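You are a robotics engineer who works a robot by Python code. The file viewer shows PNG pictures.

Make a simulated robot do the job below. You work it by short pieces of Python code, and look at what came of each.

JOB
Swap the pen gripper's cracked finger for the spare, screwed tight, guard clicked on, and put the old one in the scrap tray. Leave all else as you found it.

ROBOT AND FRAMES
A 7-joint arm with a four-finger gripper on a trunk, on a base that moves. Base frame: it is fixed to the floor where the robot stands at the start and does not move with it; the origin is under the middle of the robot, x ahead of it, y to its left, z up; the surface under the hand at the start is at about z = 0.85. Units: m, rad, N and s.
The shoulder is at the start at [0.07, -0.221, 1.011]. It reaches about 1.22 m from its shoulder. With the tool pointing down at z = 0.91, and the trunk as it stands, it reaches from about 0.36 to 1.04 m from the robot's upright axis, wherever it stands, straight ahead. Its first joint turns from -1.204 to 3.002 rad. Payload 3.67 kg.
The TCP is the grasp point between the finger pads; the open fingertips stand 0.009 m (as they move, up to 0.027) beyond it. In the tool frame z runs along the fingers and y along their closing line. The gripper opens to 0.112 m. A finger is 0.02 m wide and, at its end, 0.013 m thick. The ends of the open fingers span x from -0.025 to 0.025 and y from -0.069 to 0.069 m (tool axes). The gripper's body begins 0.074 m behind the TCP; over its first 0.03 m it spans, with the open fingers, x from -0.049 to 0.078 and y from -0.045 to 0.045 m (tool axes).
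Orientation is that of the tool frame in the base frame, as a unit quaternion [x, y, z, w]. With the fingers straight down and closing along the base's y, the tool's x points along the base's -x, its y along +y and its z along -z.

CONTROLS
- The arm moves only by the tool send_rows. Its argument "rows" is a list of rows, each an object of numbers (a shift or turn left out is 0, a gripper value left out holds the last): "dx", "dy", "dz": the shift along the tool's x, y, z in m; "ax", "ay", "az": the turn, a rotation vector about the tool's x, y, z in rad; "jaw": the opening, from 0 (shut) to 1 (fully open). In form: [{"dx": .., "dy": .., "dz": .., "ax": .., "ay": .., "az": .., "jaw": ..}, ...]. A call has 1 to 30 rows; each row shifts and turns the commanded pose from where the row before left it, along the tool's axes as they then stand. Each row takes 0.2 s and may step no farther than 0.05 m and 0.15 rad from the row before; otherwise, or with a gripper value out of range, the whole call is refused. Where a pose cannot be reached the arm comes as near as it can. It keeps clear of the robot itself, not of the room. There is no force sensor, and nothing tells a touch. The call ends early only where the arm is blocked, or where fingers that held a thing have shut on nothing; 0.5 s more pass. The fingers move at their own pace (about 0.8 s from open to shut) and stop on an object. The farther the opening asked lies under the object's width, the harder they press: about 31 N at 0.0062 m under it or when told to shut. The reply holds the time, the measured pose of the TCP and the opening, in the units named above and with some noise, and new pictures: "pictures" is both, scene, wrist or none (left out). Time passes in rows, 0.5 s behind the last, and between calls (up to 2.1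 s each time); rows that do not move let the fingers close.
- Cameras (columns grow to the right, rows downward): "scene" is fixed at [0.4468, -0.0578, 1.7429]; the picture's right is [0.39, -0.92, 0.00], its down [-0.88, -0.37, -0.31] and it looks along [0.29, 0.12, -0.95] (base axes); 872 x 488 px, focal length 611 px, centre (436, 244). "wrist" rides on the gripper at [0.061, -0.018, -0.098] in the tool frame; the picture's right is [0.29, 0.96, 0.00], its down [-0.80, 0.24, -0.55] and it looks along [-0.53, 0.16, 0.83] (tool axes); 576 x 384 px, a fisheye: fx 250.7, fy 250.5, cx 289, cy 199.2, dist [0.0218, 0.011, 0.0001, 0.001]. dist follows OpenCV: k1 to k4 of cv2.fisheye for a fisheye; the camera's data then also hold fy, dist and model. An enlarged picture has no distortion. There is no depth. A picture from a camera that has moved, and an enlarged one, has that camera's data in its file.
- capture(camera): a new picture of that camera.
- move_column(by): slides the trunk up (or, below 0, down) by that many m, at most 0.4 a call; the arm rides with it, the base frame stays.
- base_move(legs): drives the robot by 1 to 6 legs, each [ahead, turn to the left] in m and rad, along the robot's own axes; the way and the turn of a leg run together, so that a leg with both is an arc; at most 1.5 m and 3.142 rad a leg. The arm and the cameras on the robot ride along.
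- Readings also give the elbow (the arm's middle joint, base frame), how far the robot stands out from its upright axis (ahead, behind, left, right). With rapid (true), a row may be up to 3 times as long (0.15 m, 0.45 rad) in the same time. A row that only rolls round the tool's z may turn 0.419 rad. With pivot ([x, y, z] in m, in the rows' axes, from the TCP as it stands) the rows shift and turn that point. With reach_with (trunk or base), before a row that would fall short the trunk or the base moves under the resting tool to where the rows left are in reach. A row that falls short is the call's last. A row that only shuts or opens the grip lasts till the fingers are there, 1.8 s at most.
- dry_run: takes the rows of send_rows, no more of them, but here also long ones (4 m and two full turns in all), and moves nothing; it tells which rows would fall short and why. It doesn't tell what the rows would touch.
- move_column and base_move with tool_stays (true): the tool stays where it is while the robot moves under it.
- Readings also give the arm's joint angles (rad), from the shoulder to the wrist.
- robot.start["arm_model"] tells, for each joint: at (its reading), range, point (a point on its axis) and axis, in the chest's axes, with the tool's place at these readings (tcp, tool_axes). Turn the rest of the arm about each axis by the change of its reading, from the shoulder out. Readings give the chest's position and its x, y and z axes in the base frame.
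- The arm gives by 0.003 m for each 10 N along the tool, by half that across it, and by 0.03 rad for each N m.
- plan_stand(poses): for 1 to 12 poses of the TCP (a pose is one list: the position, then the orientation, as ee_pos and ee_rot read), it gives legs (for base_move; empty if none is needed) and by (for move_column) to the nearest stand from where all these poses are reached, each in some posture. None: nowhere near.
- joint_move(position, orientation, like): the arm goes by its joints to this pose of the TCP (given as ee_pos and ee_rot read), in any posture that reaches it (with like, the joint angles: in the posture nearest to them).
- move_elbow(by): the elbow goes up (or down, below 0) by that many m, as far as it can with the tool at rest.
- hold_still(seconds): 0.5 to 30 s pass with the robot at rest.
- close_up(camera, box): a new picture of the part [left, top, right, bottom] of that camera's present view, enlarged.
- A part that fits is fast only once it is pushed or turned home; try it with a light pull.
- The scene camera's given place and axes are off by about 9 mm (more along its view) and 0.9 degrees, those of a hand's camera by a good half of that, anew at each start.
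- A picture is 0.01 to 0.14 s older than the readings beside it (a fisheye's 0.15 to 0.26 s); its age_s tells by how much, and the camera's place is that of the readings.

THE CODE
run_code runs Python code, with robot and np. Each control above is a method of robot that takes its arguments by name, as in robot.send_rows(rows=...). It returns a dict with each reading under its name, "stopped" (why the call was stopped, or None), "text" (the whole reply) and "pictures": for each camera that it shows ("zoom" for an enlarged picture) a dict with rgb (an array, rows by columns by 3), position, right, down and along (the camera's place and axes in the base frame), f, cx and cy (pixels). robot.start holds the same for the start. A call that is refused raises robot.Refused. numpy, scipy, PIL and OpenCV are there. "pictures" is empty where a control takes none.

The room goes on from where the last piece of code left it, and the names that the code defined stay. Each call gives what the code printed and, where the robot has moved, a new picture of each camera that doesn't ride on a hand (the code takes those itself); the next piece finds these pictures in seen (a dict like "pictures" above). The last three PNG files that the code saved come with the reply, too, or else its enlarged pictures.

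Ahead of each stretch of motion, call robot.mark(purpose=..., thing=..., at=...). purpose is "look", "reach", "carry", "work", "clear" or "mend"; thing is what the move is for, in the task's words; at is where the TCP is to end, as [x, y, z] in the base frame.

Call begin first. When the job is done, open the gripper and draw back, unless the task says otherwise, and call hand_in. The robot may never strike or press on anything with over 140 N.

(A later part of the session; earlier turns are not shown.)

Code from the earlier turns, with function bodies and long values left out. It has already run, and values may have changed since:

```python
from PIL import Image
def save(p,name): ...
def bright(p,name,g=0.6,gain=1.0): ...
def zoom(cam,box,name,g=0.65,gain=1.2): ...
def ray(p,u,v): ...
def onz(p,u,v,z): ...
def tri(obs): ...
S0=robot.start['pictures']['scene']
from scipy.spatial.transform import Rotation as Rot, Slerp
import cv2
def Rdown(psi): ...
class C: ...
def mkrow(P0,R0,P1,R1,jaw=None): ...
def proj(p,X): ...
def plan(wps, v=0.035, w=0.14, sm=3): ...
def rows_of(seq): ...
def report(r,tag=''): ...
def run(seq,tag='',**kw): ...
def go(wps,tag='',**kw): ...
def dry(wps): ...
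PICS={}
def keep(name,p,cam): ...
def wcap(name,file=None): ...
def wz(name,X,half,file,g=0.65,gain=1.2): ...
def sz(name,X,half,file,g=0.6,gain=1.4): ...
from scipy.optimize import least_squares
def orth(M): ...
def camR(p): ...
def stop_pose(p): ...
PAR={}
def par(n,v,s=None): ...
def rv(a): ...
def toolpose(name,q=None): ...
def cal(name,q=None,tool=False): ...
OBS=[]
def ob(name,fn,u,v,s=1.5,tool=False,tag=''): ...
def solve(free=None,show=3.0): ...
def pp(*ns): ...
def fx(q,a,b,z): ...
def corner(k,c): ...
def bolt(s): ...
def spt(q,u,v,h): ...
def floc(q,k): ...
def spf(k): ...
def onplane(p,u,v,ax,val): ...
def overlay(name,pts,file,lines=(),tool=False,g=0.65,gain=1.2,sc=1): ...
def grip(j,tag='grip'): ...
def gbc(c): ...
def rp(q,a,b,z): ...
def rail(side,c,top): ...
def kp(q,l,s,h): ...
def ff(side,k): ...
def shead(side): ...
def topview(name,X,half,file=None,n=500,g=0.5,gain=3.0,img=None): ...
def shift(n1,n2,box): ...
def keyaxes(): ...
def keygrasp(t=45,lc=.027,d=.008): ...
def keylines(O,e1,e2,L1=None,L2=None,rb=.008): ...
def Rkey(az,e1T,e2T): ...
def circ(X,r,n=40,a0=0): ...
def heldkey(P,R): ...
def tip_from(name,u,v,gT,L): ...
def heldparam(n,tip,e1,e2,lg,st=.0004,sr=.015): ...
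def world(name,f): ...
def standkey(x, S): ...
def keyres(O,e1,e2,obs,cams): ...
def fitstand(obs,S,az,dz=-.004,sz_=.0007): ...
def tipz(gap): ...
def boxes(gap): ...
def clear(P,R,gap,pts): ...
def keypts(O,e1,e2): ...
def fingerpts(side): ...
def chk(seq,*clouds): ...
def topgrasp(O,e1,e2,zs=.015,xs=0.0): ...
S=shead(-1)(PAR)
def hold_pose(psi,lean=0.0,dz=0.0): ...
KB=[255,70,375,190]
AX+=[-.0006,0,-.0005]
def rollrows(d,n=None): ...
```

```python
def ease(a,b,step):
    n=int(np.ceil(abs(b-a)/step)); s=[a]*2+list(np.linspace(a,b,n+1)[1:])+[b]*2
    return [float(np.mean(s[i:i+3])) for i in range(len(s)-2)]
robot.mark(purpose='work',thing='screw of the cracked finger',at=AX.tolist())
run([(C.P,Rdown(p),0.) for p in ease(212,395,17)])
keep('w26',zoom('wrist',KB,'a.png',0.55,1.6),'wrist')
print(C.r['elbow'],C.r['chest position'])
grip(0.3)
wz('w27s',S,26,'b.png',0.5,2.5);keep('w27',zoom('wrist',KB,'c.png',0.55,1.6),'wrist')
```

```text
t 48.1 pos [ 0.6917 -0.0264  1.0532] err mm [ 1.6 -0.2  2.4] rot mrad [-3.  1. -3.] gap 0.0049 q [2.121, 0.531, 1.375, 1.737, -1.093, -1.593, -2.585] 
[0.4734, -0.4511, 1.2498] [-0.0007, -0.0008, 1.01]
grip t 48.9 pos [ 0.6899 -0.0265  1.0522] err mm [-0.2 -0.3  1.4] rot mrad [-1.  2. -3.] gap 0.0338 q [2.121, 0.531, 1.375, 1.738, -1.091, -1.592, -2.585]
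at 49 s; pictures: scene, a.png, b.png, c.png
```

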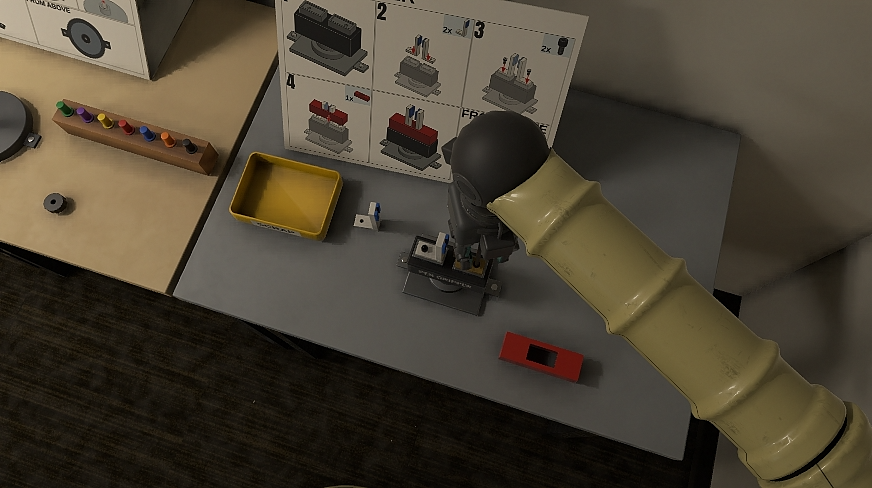

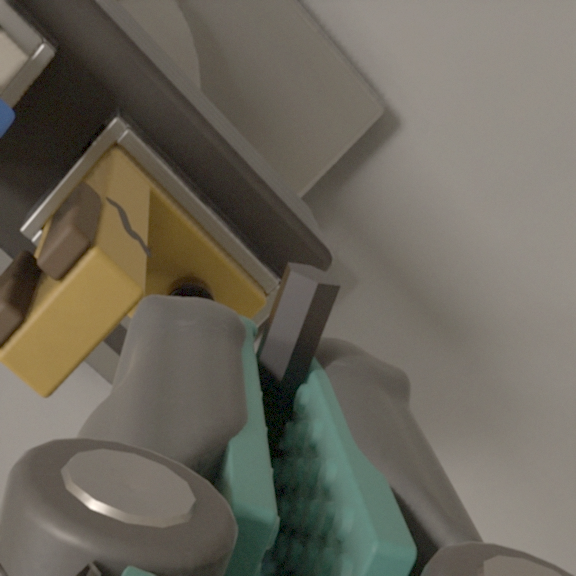

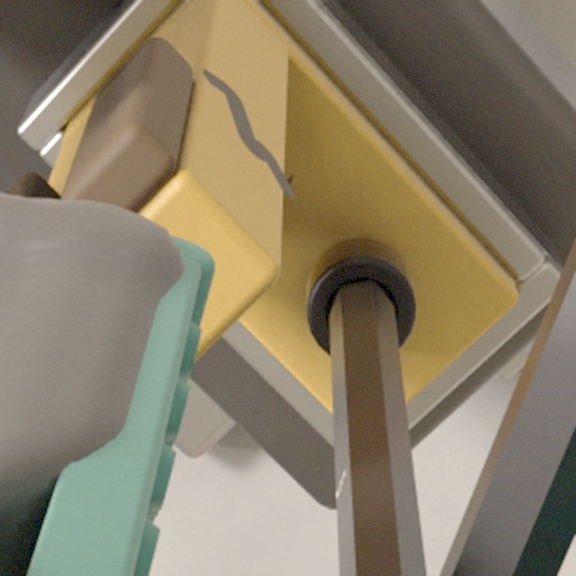

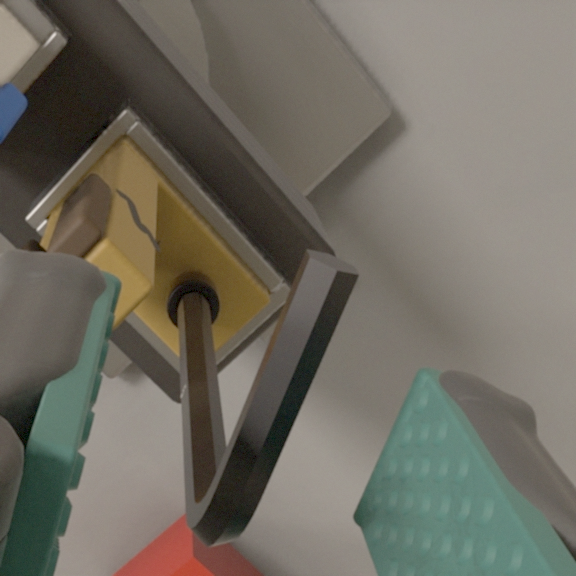

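```python
keep('w28',zoom('wrist',KB,'c.png',0.55,1.6),'wrist')
print(shift('w27','w28',(290,240,370,300)))
print({k:PICS['s2r'][k] for k in('f','cx','cy')})
def szbox(p):
    m=p['f']/611; u0=436+(436-p['cx'])/m; v0=244+(244-p['cy'])/m; return u0,v0
u0,v0=szbox(PICS['s2r']); print(u0,v0)
SB=[u0-13.5,v0-9,u0+13.5,v0+9]; SB=[int(round(x)) for x in SB]
keep('s17',zoom('scene',SB,'a.png',.5,2.5),'scene'); print({k:PICS['s17'][k] for k in('f','cx','cy')})
sz('s18',fx(PAR,0,-0.038,0.98),22,'b.png')
```

```text
(0.999, array([-0.0027, -0.0068]))
{'f': 9777.9, 'cx': -340.0, 'cy': 20.0}
484.49057568598573 257.9972795794598
{'f': 9777.9, 'cx': -340.0, 'cy': 20.0}
at 49 s; pictures: c.png, a.png, b.png
```

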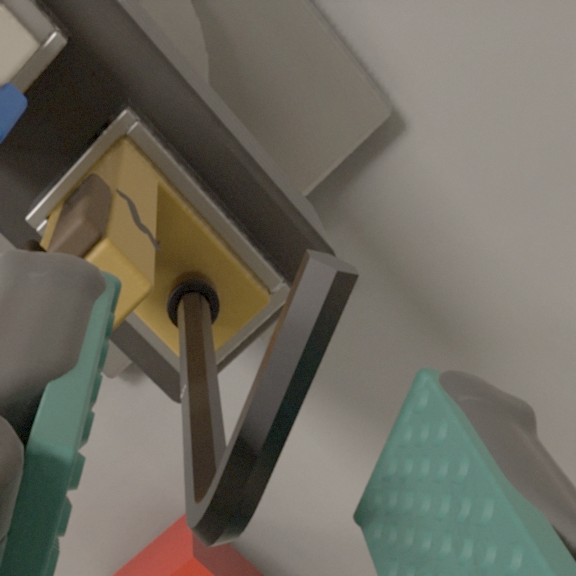

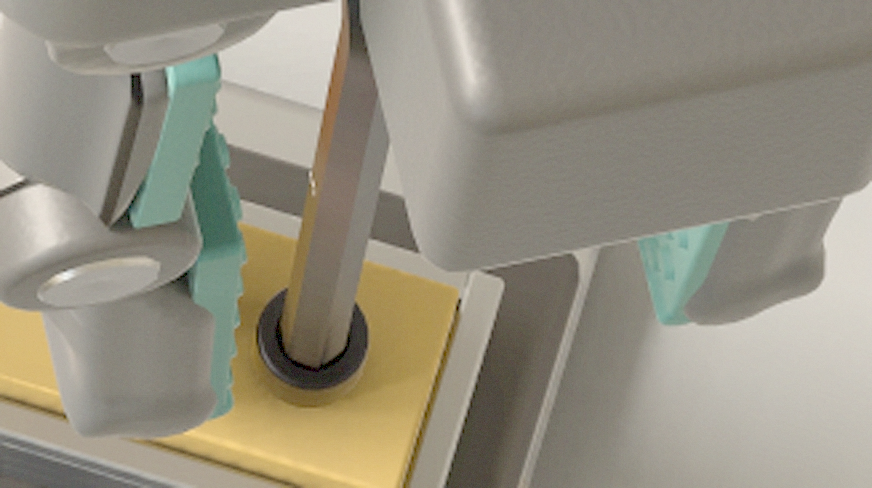

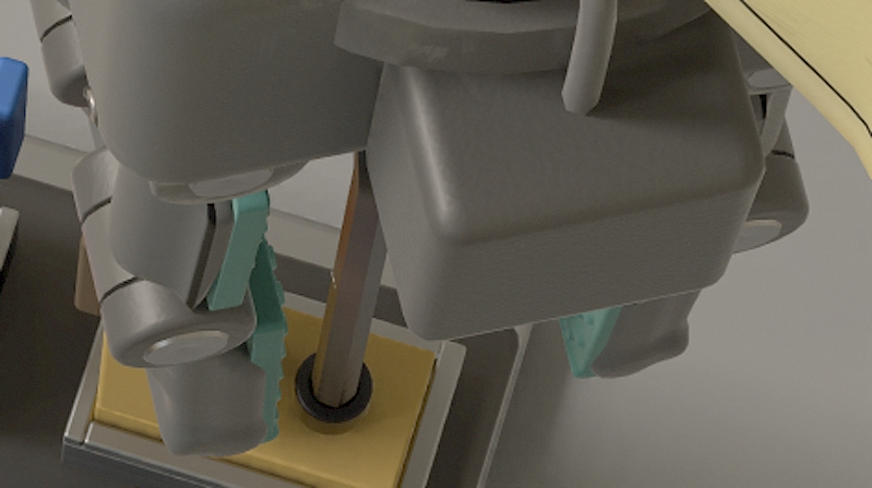

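```python
from scipy.ndimage import map_coordinates, gaussian_filter
def headfit(name,c0,angs,r0=55,rr=12,rfix=None):
    g=gaussian_filter(np.asarray(PICS[name]['rgb']).astype(float)[...,0],1.5); pts=[]
    for a in np.radians(angs):
        t=np.linspace(r0-rr,r0+rr,97); v=map_coordinates(g,[c0[1]+t*np.sin(a)*.96,c0[0]+t*np.cos(a)],order=1); d=np.gradient(v); i=np.argmax(d); pts.append((c0[0]+t[i]*np.cos(a),c0[1]+t[i]*np.sin(a)*.96))
    pts=np.array(pts); s=least_squares(lambda x:np.hypot(pts[:,0]-x[0],(pts[:,1]-x[1])/.96)-(rfix or x[2]),[*c0,r0],loss='soft_l1',f_scale=.5); return s.x
A=list(range(175,235,5))+list(range(-30,5,5))
h0=headfit('s2r',(312,338),A); h1=headfit('s17',(312,336),A,rfix=h0[2]); dpx=(proj(cal('s2r'),S+[0,0,.001])-proj(cal('s2r'),S))[0]; print(h0,h1,dpx)
print(shift('s2r','s17',(265,372,360,398)))
def fixstop(name,items):
    for fn,uv,s in items: ob(name,fn,*uv,s=s)
    n='stop%d'%PICS[name]['log']; all_=list(OBS); OBS[:]=[o for o in all_ if PICS[o[0]]['cam']=='wrist' and PICS[o[0]]['log']==PICS[name]['log'] and not o[4]]
    solve([n]); OBS[:]=all_; P,R=toolpose(name); print('true-cmd',(P-PICS[name]['P'])*1e3)
fixstop('w27s',[(ff(-1,'oB'),(520,294),2.5),(ff(-1,'toB'),(281,270),3),(ff(-1,'tiB'),(186,166),3)])
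S1=S+[0,0,.0006]
O,e1,e2=fitstand([('w27s','long',381,560),('w28','end',332,263),('w28','short',263,430),('s17','long',345,170)],S1,np.radians(35),dz=-.0036)
overlay('w28',[],'a.png',keylines(O,e1,e2),gain=1.6)
P,R=toolpose('w28'); print(R.T@(O-P),R.T@(S1-P))
```

```text
[311.3894 337.1059  56.152 ] [311.7187 335.8674  55.    ] [ 0.7398 -3.2345]
(0.985, array([ 0.9331, -2.4456]))
rms 0.5780781832423557
true-cmd [-0.1412 -1.0105  1.4446]
lean deg [0.2019 0.3628] az 32.37217264469204 tip [-3.3245  0.009   0.0724] res [ 0.2  0.3 -0.1  0.5  0.8  0.   0.   0.4  0.   0.4]
[ 0.0019 -0.0003  0.0145] [0.0015 0.     0.1033]
at 49 s; pictures: a.png
```

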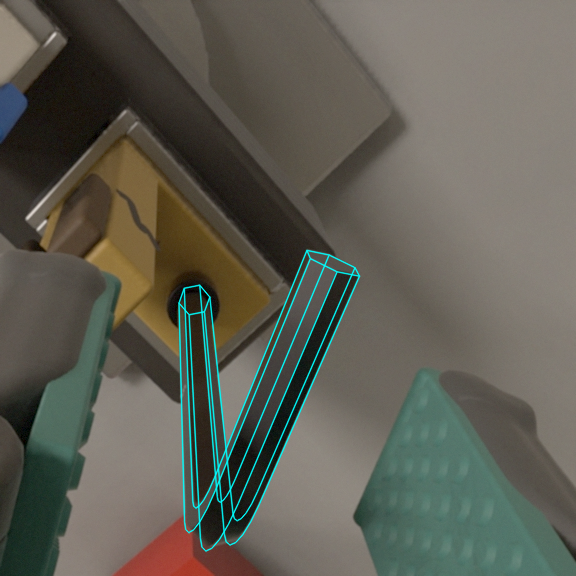

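```python
def wind(a,b,dP,opening=0.85):
    P=C.P+dP
    return [(C.P,C.R,opening)]+[(P,Rdown(p),opening) for p in ease(a,b,22.6)]
def rise(tag,file='a.png'):
    keep(tag,zoom('scene',SB,file,.5,2.5),'scene')
    g=gaussian_filter(np.asarray(PICS[tag]['rgb']).astype(float)[...,0],1.5); t=gaussian_filter(np.asarray(PICS['s17']['rgb']).astype(float)[...,0],1.5)
    m=cv2.matchTemplate(g[290:420,230:400].astype('float32'),t[335:392,250:375].astype('float32'),cv2.TM_CCOEFF_NORMED); _,mx,_,loc=cv2.minMaxLoc(m)
    d=np.array([loc[0]+230-250,loc[1]+290-335]); print('match',round(mx,2),d,'rise mm',round(0.6+d@dpx/(dpx@dpx),2))
robot.mark(purpose='work',thing='screw of the cracked finger',at=C.P.tolist())
s=wind(395,32.4,np.array([.0005,.0003,.0003])); run(s+[(s[-1][0],s[-1][1],0.)])
print(C.r['elbow'],C.r['chest position'])
keep('w29',zoom('wrist',KB,'b.png',0.55,1.6),'wrist')
if 0.004<C.r['finger_gap']<0.007:
    run([(C.P,Rdown(p),0.) for p in ease(32.4,395,20.2)])
    keep('w30',zoom('wrist',KB,'c.png',0.55,1.6),'wrist')
    grip(0.85); rise('r2')
```

```text
t 54.9 pos [ 0.6931 -0.0259  1.0531] err mm [ 2.5 -0.   2. ] rot mrad [-3.  3. -2.] gap 0.0048 q [2.822, -0.22, 0.185, 1.735, 0.164, -1.059, 2.742] 
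[0.2627, -0.1023, 1.4811] [0.001, -0.0001, 1.0102]
 t 59.3 pos [ 0.693  -0.0268  1.0533] err mm [ 2.4 -0.9  2.2] rot mrad [2. 1. 0.] gap 0.0048 q [2.11, 0.532, 1.393, 1.735, -1.1, -1.6, -2.585] 
grip t 60.2 pos [ 0.6903 -0.0262  1.0523] err mm [-0.3 -0.3  1.2] rot mrad [ 0.  0. -8.] gap 0.0952 q [2.112, 0.532, 1.388, 1.737, -1.1, -1.599, -2.578] 
match 1.0 [ 1 -3] rise mm 1.55
at 60 s; pictures: scene, b.png, c.png, a.png
```

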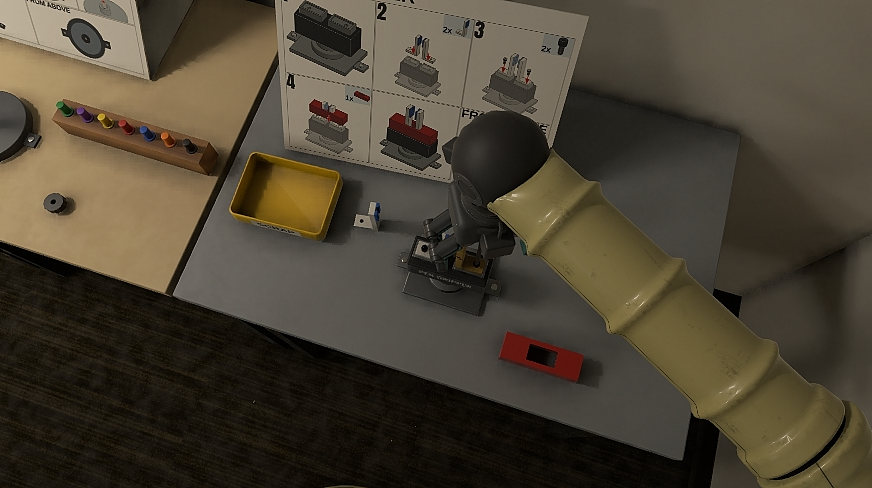

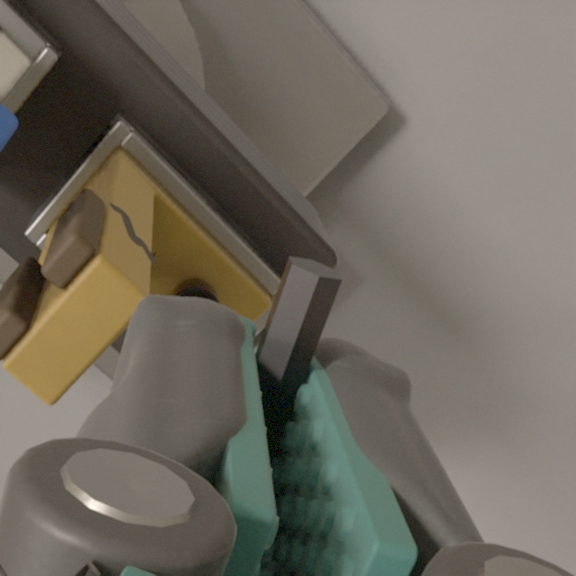

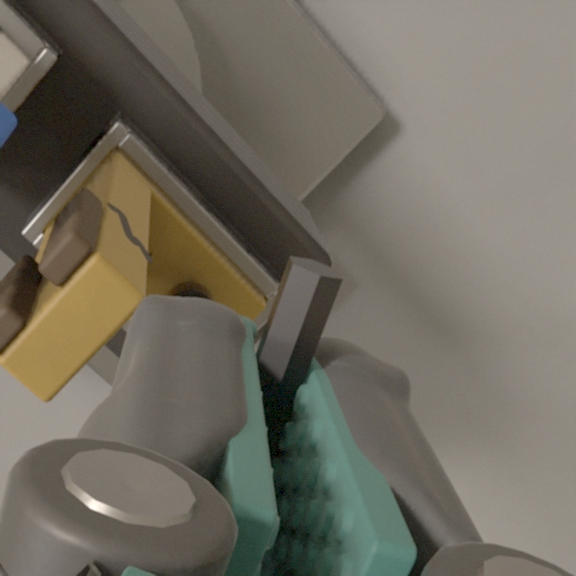

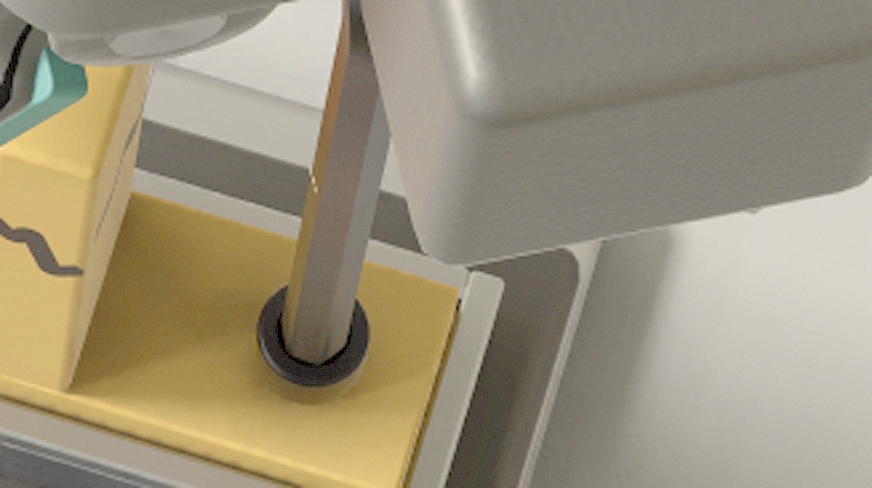

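```python
keep('wk2',zoom('wrist',KB,'b.png',0.55,1.6),'wrist'); print(shift('w28','wk2',(280,240,370,330)))
def rise(tag,file='a.png'):
    keep(tag,zoom('scene',SB,file,.5,2.5),'scene')
    g=gaussian_filter(np.asarray(PICS[tag]['rgb']).astype(float)[...,0],1.5); t=gaussian_filter(np.asarray(PICS['s17']['rgb']).astype(float)[...,0],1.5)
    m=cv2.matchTemplate(g[290:420,230:400].astype('float32'),t[335:392,250:375].astype('float32'),cv2.TM_CCOEFF_NORMED); _,mx,_,(i,j)=cv2.minMaxLoc(m)
    sub=lambda a,b,c:(a-c)/(2*(a-2*b+c))
    d=np.array([i+sub(*m[j,i-1:i+2])+230-250,j+sub(*m[j-1:j+2,i])+290-335]); h=0.6+d@dpx/(dpx@dpx); print('match',round(mx,2),d,'rise mm',round(h,2)); return h
def unscrew_stroke(n,dP):
    robot.mark(purpose='work',thing='screw of the cracked finger',at=(C.P+dP).tolist())
    s=wind(395,32.4,np.array(dP)); run(s+[(s[-1][0],s[-1][1],0.)])
    assert 0.004<C.r['finger_gap']<0.007
    run([(C.P,Rdown(p),0.) for p in ease(32.4,395,20.2)]+[(C.P,Rdown(395),0.),(C.P,Rdown(395),0.85)])
    h=rise('r%d'%n); keep('wk%d'%n,zoom('wrist',KB,'b.png',0.55,1.6),'wrist')
    try: s=shift('wk2','wk%d'%n,(280,240,370,330))
    except Exception as e: s=(0,np.array([99,99]))
    print('key',s); return h,s
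def wind(a,b,dP,opening=0.85):
    P=C.P+dP
    return ([(C.P,C.R,opening)] if abs(C.jaw-opening)>1e-6 else [])+[(P,Rdown(p),opening) for p in ease(a,b,22.6)]
h=rise('r2')
for n,dP in((3,[-.0003,0,.001]),(4,[0,0,.001])):
    h2,s=unscrew_stroke(n,dP)
    if abs(h2-h-1)>.25 or s[0]<.8 or np.abs(s[1]).max()>15: break
    h=h2
```

```text
(0.911, array([-1.8475, 12.6245]))
match 1.0 [ 0.6982 -3.2245] rise mm 1.59
 t 65.3 pos [ 0.6912 -0.0266  1.054 ] err mm [ 0.9 -0.7  1.9] rot mrad [-1.  2. -2.] gap 0.0047 q [2.82, -0.201, 0.201, 1.735, 0.14, -1.056, 2.763] 
 t 70.4 pos [ 0.6921 -0.0257  1.0533] err mm [1.8 0.2 1.2] rot mrad [ 2.  1. -2.] gap 0.0949 q [2.107, 0.534, 1.396, 1.737, -1.103, -1.602, -2.583] 
match 0.99 [ 1.2457 -6.1978] rise mm 2.5
key (0.867, array([ -6.4834, -15.573 ]))
at 70 s; pictures: scene, a.png, b.png
```

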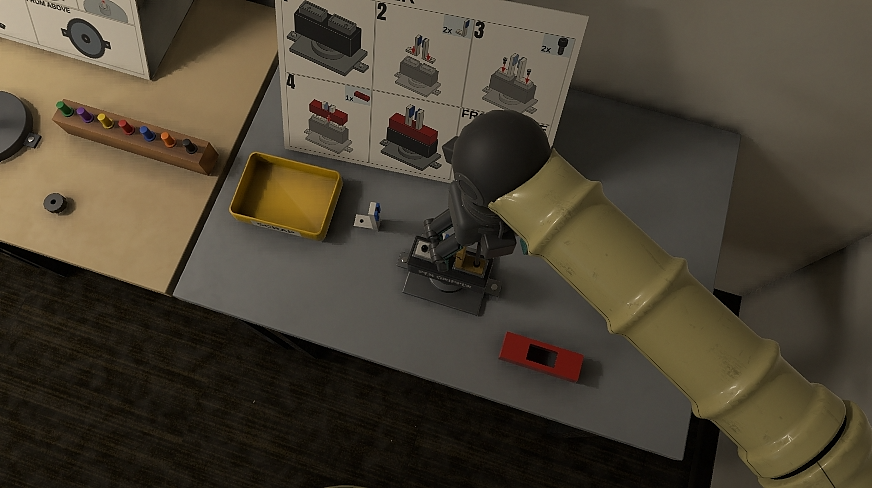

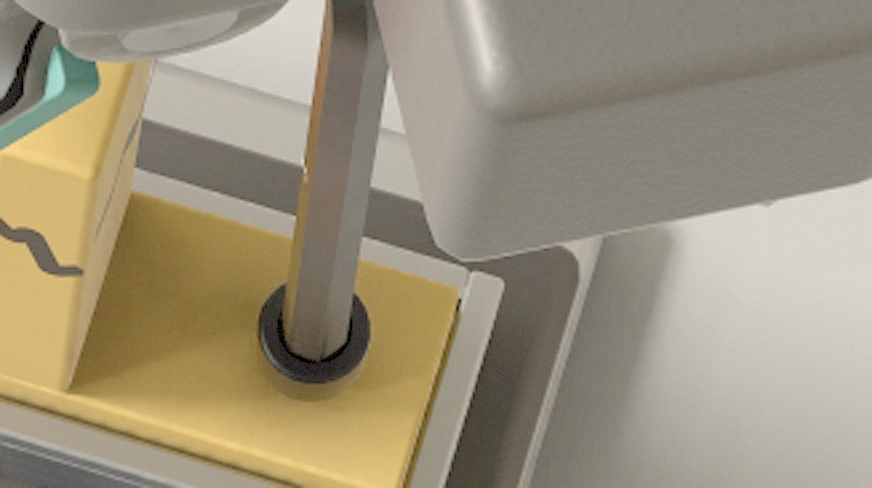

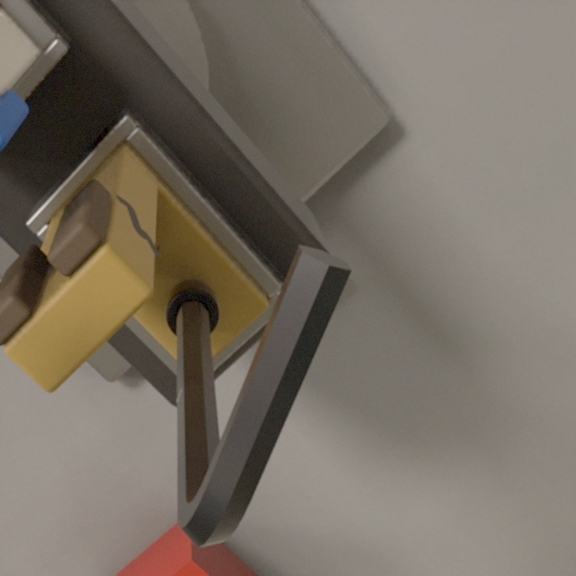

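```python
h=h2
for n,dP in((4,[0,0,.001]),(5,[0,0,.001])):
    h2,s=unscrew_stroke(n,dP)
    if abs(h2-h-1)>.25 or s[0]<.75 or np.abs(s[1]).max()>30: break
    h=h2
```

```text
t 75.5 pos [ 0.6927 -0.0261  1.0543] err mm [ 2.4 -0.2  1.2] rot mrad [ 2.  1. -8.] gap 0.0048 q [2.819, -0.19, 0.208, 1.735, 0.131, -1.054, 2.777] 
 t 80.6 pos [ 0.6929 -0.0256  1.0542] err mm [2.6 0.3 1.1] rot mrad [ 4.  1. -8.] gap 0.0949 q [2.103, 0.534, 1.403, 1.735, -1.103, -1.606, -2.573] 
match 0.99 [ 2.0042 -9.4841] rise mm 3.52
key (0.95, array([-8.3046, -9.0268]))
 t 85.7 pos [ 0.6915 -0.0274  1.0557] err mm [ 1.2 -1.5  1.6] rot mrad [ 5.  4. -6.] gap 0.0047 q [2.817, -0.18, 0.215, 1.735, 0.119, -1.054, 2.786] 
 t 90.8 pos [ 0.6914 -0.0274  1.0555] err mm [ 1.1 -1.5  1.4] rot mrad [  1.  -2. -10.] gap 0.0954 q [2.101, 0.534, 1.407, 1.737, -1.108, -1.609, -2.569] 
match 0.95 [  2.1815 -15.4323] rise mm 5.28
key (0.604, array([ 1.2263, -2.0521]))
at 91 s; pictures: scene, a.png, b.png
```

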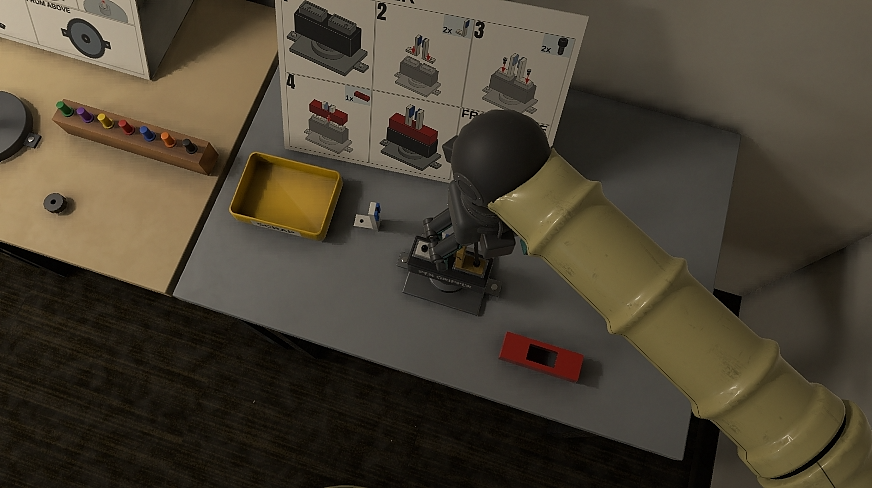

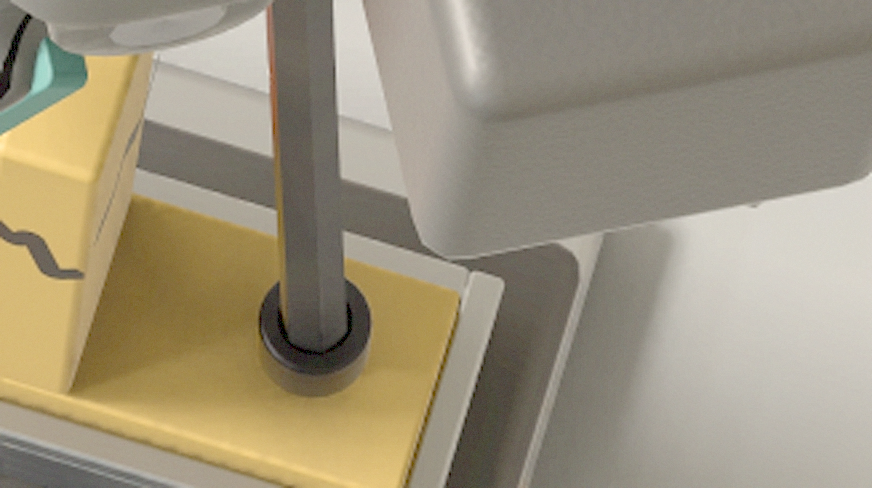

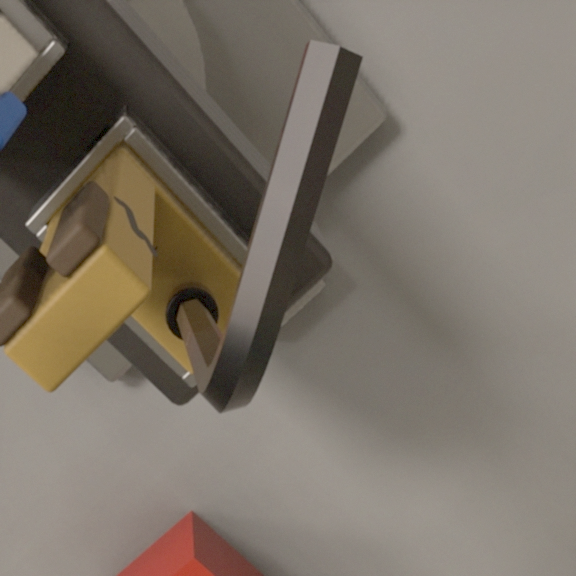

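```python
keep('w31',zoom('wrist',KB,'x.png',0.55,1.6),'wrist'); print(shift('wk5','w31',(280,30,380,150)))
wz('w31s',S,26,'b.png',0.5,2.5); wcap('w31f','c.png')
fixstop('w31',[(corner('plate','BR'),(387,114),2),(ff(-1,'toB'),(152,289),2.5),(ff(-1,'tiB'),(104,239),2.5),(ff(-1,'toF'),(51,394),2.5),(ff(-1,'tiF'),(2,347),2.5)])
S1=S+[0.0003,0.0002,.004]
O,e1,e2=fitstand([('w31','end',336,53),('w31','short',259,300),('r5','long',302,40),('r5','long',311,280)],S1,np.radians(35),dz=-.0036)
overlay('w31',[],'a.png',keylines(O,e1,e2),gain=1.6)
P,R=toolpose('w31'); print(R.T@(O-P),R.T@(S1-P),R.T@e1,R.T@e2)
for f in 'abc': Image.open(f+'.png').save(f+'.png')
```

```text
(1.0, array([ 0.0073, -0.0028]))
rms 0.5279361436763997
true-cmd [ 0.3807 -0.8134  0.8942]
lean deg [8.0228 8.3617] az 35.1124715943818 tip [-3.6412  0.0183 -0.0397] res [-0.2  0.  -0.5 -0.5  0.   0.5  0.5 -0.1  0.1 -0.2]
[ 0.0185 -0.0036  0.016 ] [0.0005 0.0001 0.1027] [-0.1961  0.0407  0.9797] [ 0.9805 -0.0042  0.1965]
at 91 s; pictures: a.png, b.png, c.png
```

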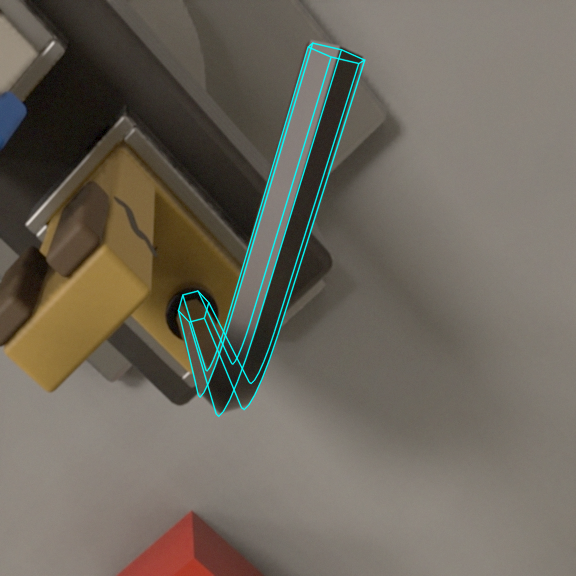

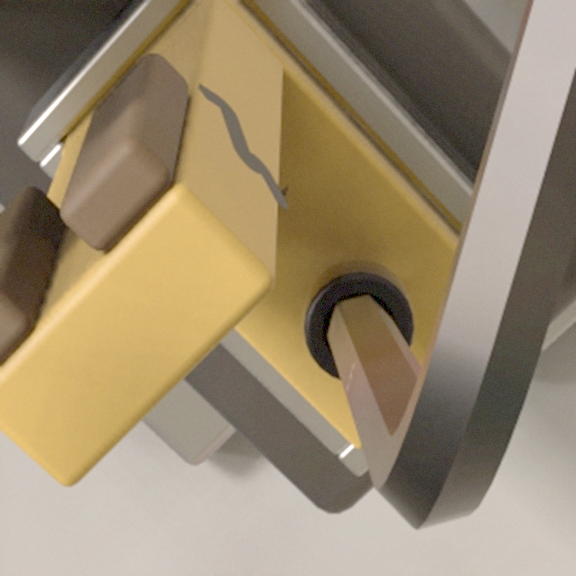

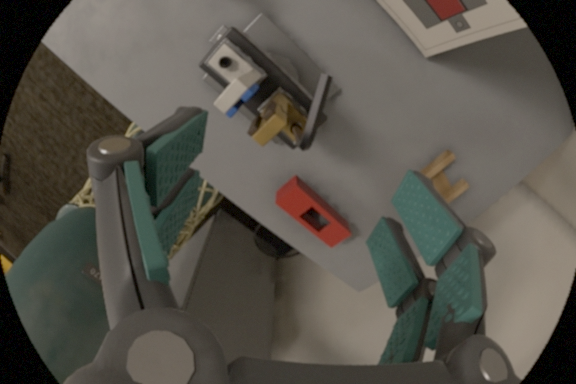

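```python
keep('S0',S0,'scene')
st=tri([(cal('S0'),589,16),(cal('w1'),2,253)]); sb=tri([(cal('S0'),537,201),(cal('w1'),110,120)]); sl=onz(cal('S0'),285,150,.85); print(st,sb,sl)
SHEET=np.array([sb[0]+(sl-sb[0])*a+(st[0]-sb[0])*b for a in np.linspace(0,1,40) for b in np.linspace(0,1,30)])
TP,TR=topgrasp(O,e1,e2,zs=.014,xs=.013)
TP=TP-[.0006,-.0006,.001]
seq=plan([(TP,TR,0.18,0.005)],w=.07,sm=2); chk(seq,keypts(O,e1,e2),SHEET)
print(dry([(TP,TR)]))
robot.mark(purpose='reach',thing='hex key',at=TP.tolist())
run(seq)
keep('w32',zoom('wrist',KB,'a.png',0.55,1.6),'wrist'); overlay('w32',[],'b.png',keylines(O,e1,e2),gain=1.6)
```

```text
(array([ 1.0259, -0.0477,  1.0831]), [np.float64(0.005134613740583376), np.float64(0.005134613740583377)]) (array([ 0.8535, -0.0708,  0.8558]), [np.float64(0.0010526137988087008), np.float64(0.0010526137988087724)]) [0.7775 0.3428 0.85  ]
[39. 28. 16.  9.]
[193. 193. 196. 194.]
every row is in reach
 t 92.1 pos [ 0.6967 -0.0191  1.0562] err mm [ 1.8 -1.2  1.9] rot mrad [ 1. -1. -7.] gap 0.0201 q [2.093, 0.436, 1.377, 1.614, -1.033, -1.777, -2.597]
at 92 s; pictures: scene, a.png, b.png
```

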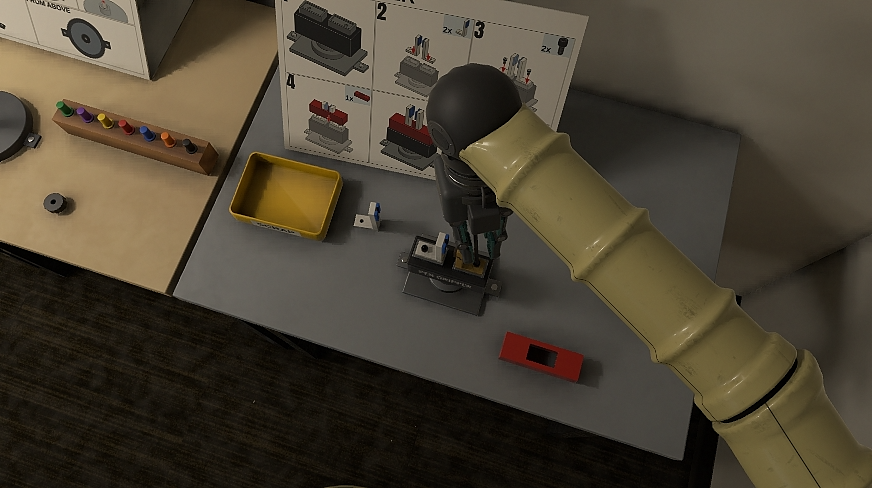

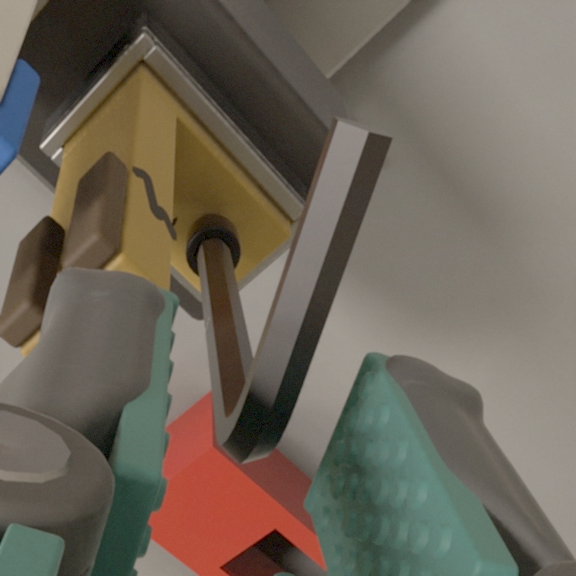

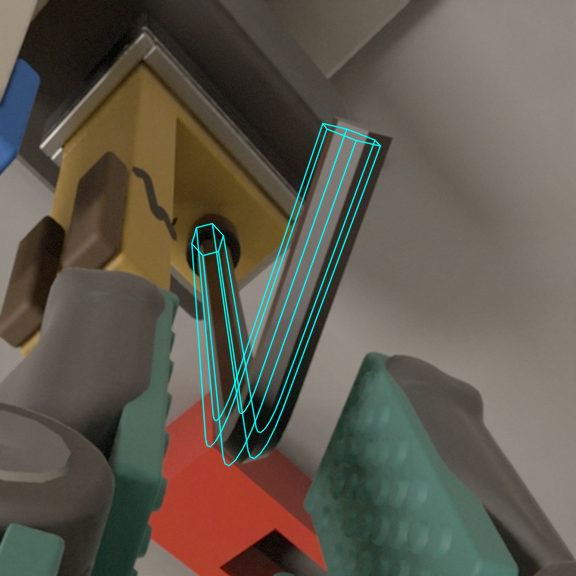

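```python
grip(0.0)
keep('w33',zoom('wrist',KB,'a.png',0.55,1.6),'wrist')
tT=np.array([.013,0,.1062]); tip0=C.P+C.R@tT; tip1=S+[0,0,.0004]-[.0008,-.0006,.001]; print(tip0,tip1)
R0,R1=C.R,Rdown(35.1); a=Rot.from_matrix(R0.T@R1).as_rotvec(); seq=[]
for t in(.15,.4,.65,.88,1):
    R=R0@rv(a*t); seq.append((tip0+(tip1-tip0)*t-R@tT,R,0.))
P1=seq[-1][0]
seq+=[(P1+[0,0,d],R1,0.) for d in(0,.001,.003,.005,.007)]
robot.mark(purpose='carry',thing='hex key',at=seq[-1][0].tolist())
run(seq)
keep('w34',zoom('wrist',[275,90,340,155],'b.png',0.55,1.8),'wrist'); rise('r6','c.png')
```

```text
grip t 92.6 pos [ 0.696  -0.0185  1.0559] err mm [ 1.1 -0.6  1.6] rot mrad [ 1. -1. -7.] gap 0.0051 q [2.093, 0.436, 1.377, 1.616, -1.033, -1.777, -2.597] 
[ 0.6908 -0.0258  0.9477] [ 0.6902 -0.026   0.9477]
 t 94.9 pos [ 0.6801 -0.0327  1.061 ] err mm [0.5 0.8 0.1] rot mrad [ -4.   1. -11.] gap 0.0051 q [2.115, 0.55, 1.408, 1.759, -1.094, -1.621, -2.562] 
Traceback (most recent call last):
  File "code46", line 12, in <module>
    keep('w34',zoom('wrist',[275,90,340,155],'b.png',0.55,1.8),'wrist'); rise('r6','c.png')
                                                                         ~~~~^^^^^^^^^^^^^^
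  File "code42", line 8, in rise
    d=np.array([i+sub(*m[j,i-1:i+2])+230-250,j+sub(*m[j-1:j+2,i])+290-335]); h=0.6+d@dpx/(dpx@dpx); print('match',round(mx,2),d,'rise mm',round(h,2)); return h
                  ~~~^^^^^^^^^^^^^^^
TypeError: rise.<locals>.<lambda>() missing 1 required positional argument: 'c'
at 95 s; pictures: scene, a.png, b.png, c.png
```

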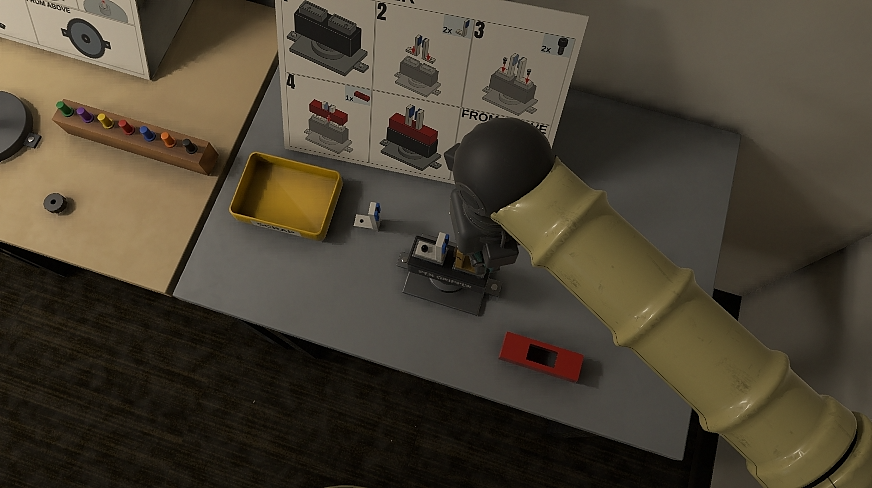

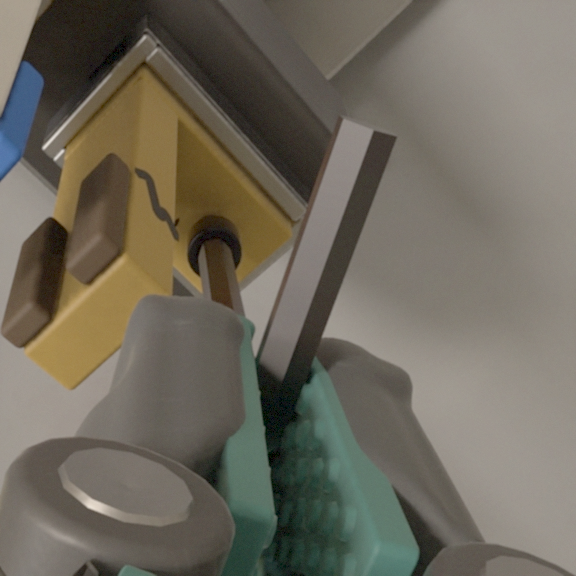

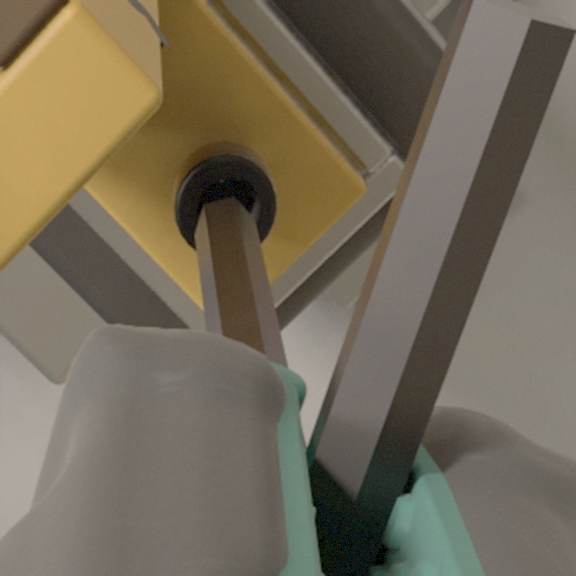

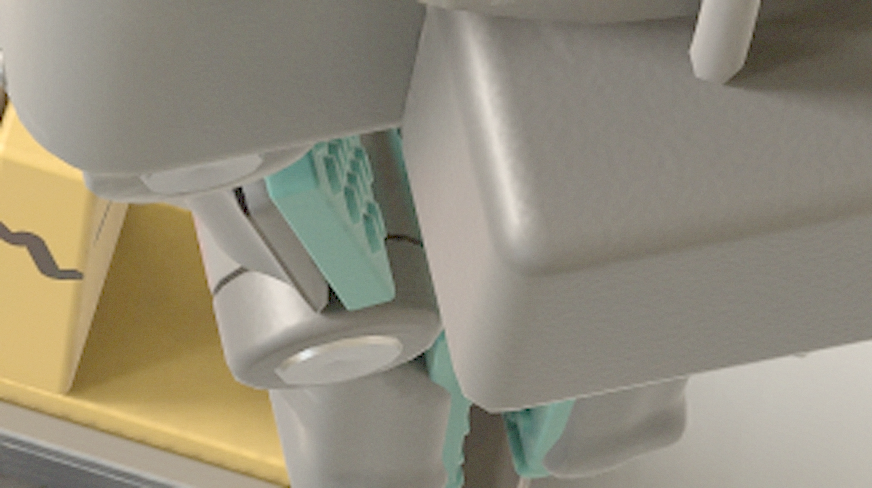

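```python
def fitheld(obs,O0,sO=(.003,.0003,.0007)):
    cams={o[0]:cal(o[0],tool=True) for o in obs}
    def pose(x): R=rv(x[3:]); return O0+x[:3],R[:,2],R[:,0]
    f=lambda x: np.array(keyres(*pose(x),obs,cams)+list(x[:3]/np.array(sO))+list(x[3:]/np.array([.05,.05,.03])))
    s=least_squares(f,np.zeros(6),x_scale=[.001]*3+[.01]*3); O,e1,e2=pose(s.x); print('O',O,'rot deg',np.degrees(s.x[3:]),'tip',O+e1*PAR['kd'][0],'res',s.fun.round(1)); return O,e1,e2
keep('w34b',zoom('wrist',KB,'x.png',0.55,1.6),'wrist')
OT,e1T,e2T=fitheld([('w34','tip',226,226),('w34','long',243,330),('w34','end',522,13),('w34','short',378,420)],np.array([.013,0,.0145]))
overlay('w34',[],'c.png',keylines(OT,e1T,e2T),tool=True,gain=1.8,sc=2)
tipT=OT+e1T*PAR['kd'][0]
SL=shead(1)(PAR); ERR=np.array([.0008,-.0006,.001])
RL=Rkey(PAR['fix'][2],e1T,e2T); Rm=Rkey(np.radians(20),e1T,e2T)
def at(tip,R): return np.array(tip)-R@tipT-ERR
wps=[(at(fx(PAR,.03,-.034,.968),Rm),Rm,None,0.012),(at(fx(PAR,.03,.034,.968),RL),RL,None,0.018),(at(SL+[0,0,.009],RL),RL,None,0.012),(at(SL+[0,0,.003],RL),RL,None,0.006)]
seq=plan(wps); FP=np.vstack([fingerpts(1),fingerpts(-1)])
print([round(np.hypot(*((P+R@tipT)-FP)[:,:2].T).min()*1e3) for P,R,j in seq])
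robot.mark(purpose='carry',thing='hex key',at=at(SL-[0,0,.0036],RL).tolist())
run(seq)
keep('w35',zoom('wrist',[275,90,340,155],'a.png',0.5,2.2),'wrist'); sz('s19',SL,14,'b.png',.5,2.0)
P,R=toolpose('w35'); print((P+R@tipT-SL)*1e3, proj(cal('w35'),[SL,P+R@tipT]))
Image.open('c.png').save('c.png')
```

```text
O [0.0136 0.0003 0.0141] rot deg [ 0.1835 -0.7398 -0.4949] tip [0.0124 0.     0.1063] res [-0.2  0.  -0.2  0.3  0.1  0.8  0.2  1.1 -0.6  0.1 -0.3 -0.3]
[18, 17, 18, 18, 20, 20, 19, 19, 19, 18, 19, 20, 20]
 t 97.8 pos [0.6709 0.0477 1.0575] err mm [ 2.  -1.   1.1] rot mrad [-3.  1. -5.] gap 0.0051 q [2.166, 0.408, 1.351, 1.721, -1.044, -1.531, -1.988] 
[ 0.343  -0.743   2.9098] [[215.7324 218.9696]
 [225.6485 226.0548]]
at 98 s; pictures: scene, a.png, b.png, c.png
```

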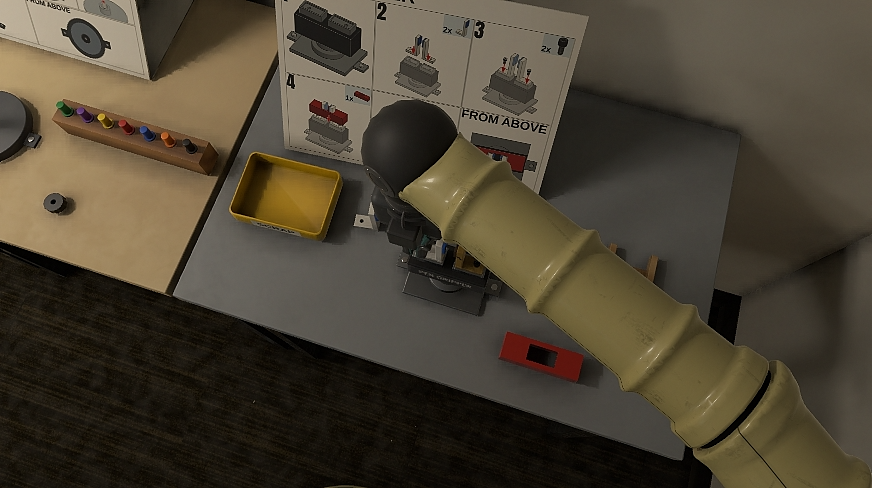

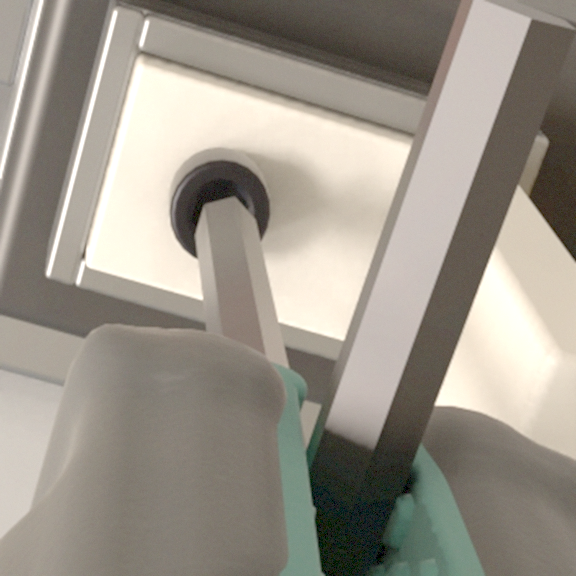

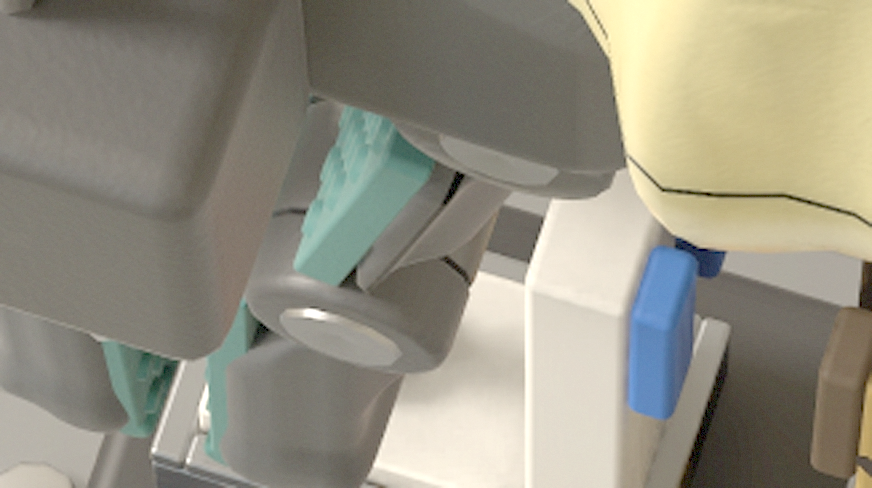

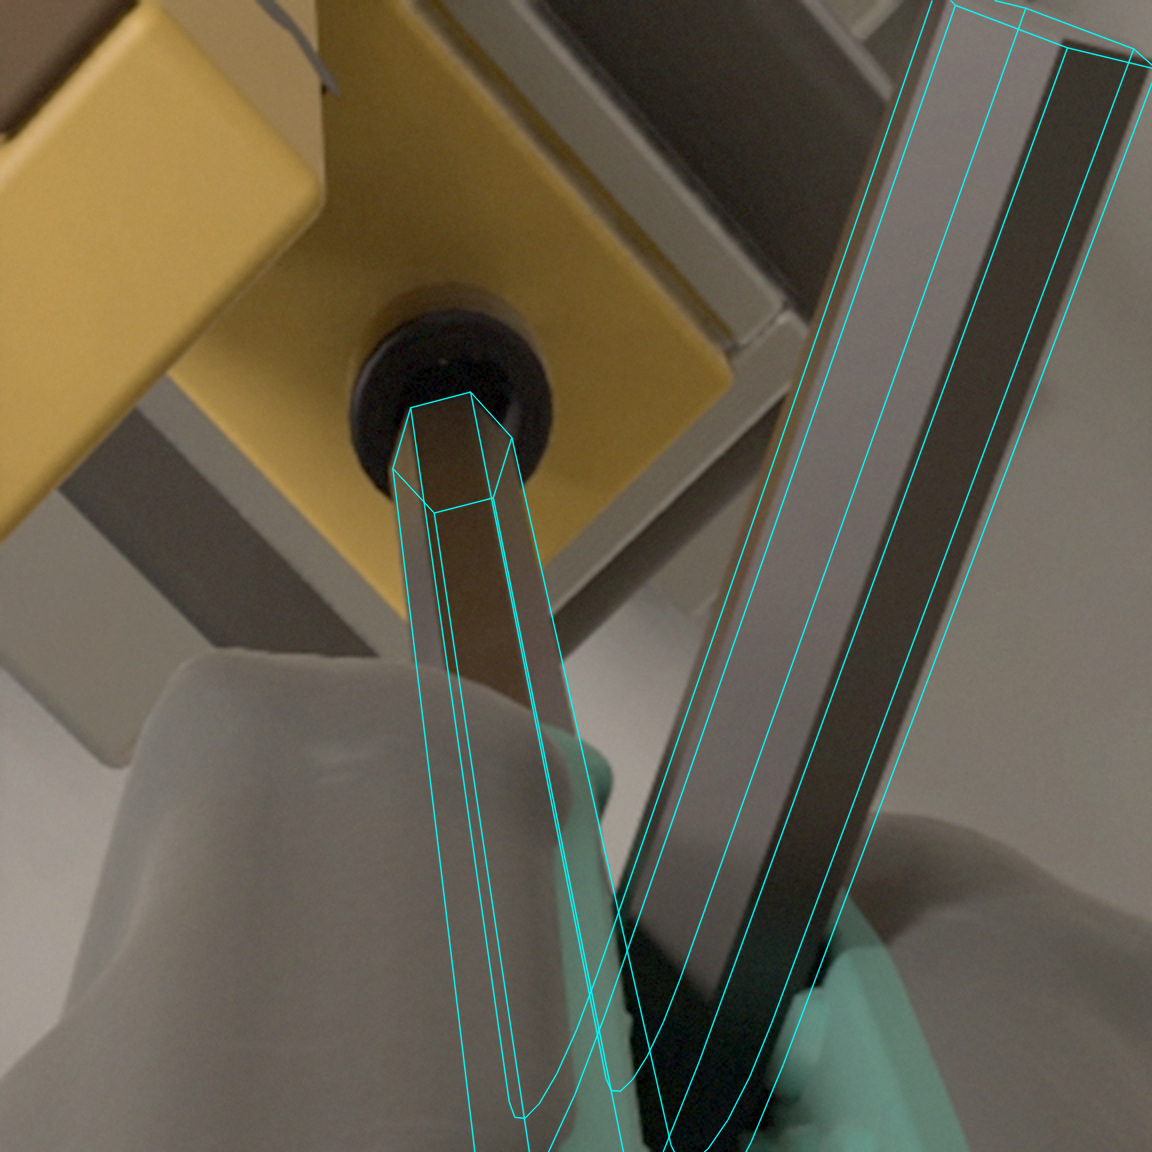

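```python
def offset(name,uv,ptT,ztarget):
    P,R=toolpose(name); X=onz(cal(name),*uv,ztarget); return X-(P+R@ptT)
d=offset('w35',(220,210),tipT,SL[2]); print(d*1e3)
P0=C.P.copy(); dd=np.array([d[0],d[1],0])
run([(P0+dd+[0,0,z],C.R,0.) for z in(-.001,-.0022,-.0034,-.005,-.0065,-.0075)])
keep('w36',zoom('wrist',[275,90,340,155],'a.png',0.5,2.2),'wrist')
P,R=toolpose('w36'); print((P+R@tipT-SL)*1e3, proj(cal('w36',tool=True),[tipT-e1T*z for z in(0,.002,.004)]))
```

```text
[ 0.5722  0.6813 -2.9098]
 t 99.3 pos [0.6698 0.0502 1.0496] err mm [0.3 0.8 0.7] rot mrad [-3.  1. -5.] gap 0.0051 q [2.154, 0.407, 1.356, 1.724, -1.054, -1.531, -1.981] 
[ 0.0924  0.785  -3.7653] [[225.6485 226.0548]
 [226.5649 231.3928]
 [227.4979 236.8279]]
at 99 s; pictures: scene, a.png
```

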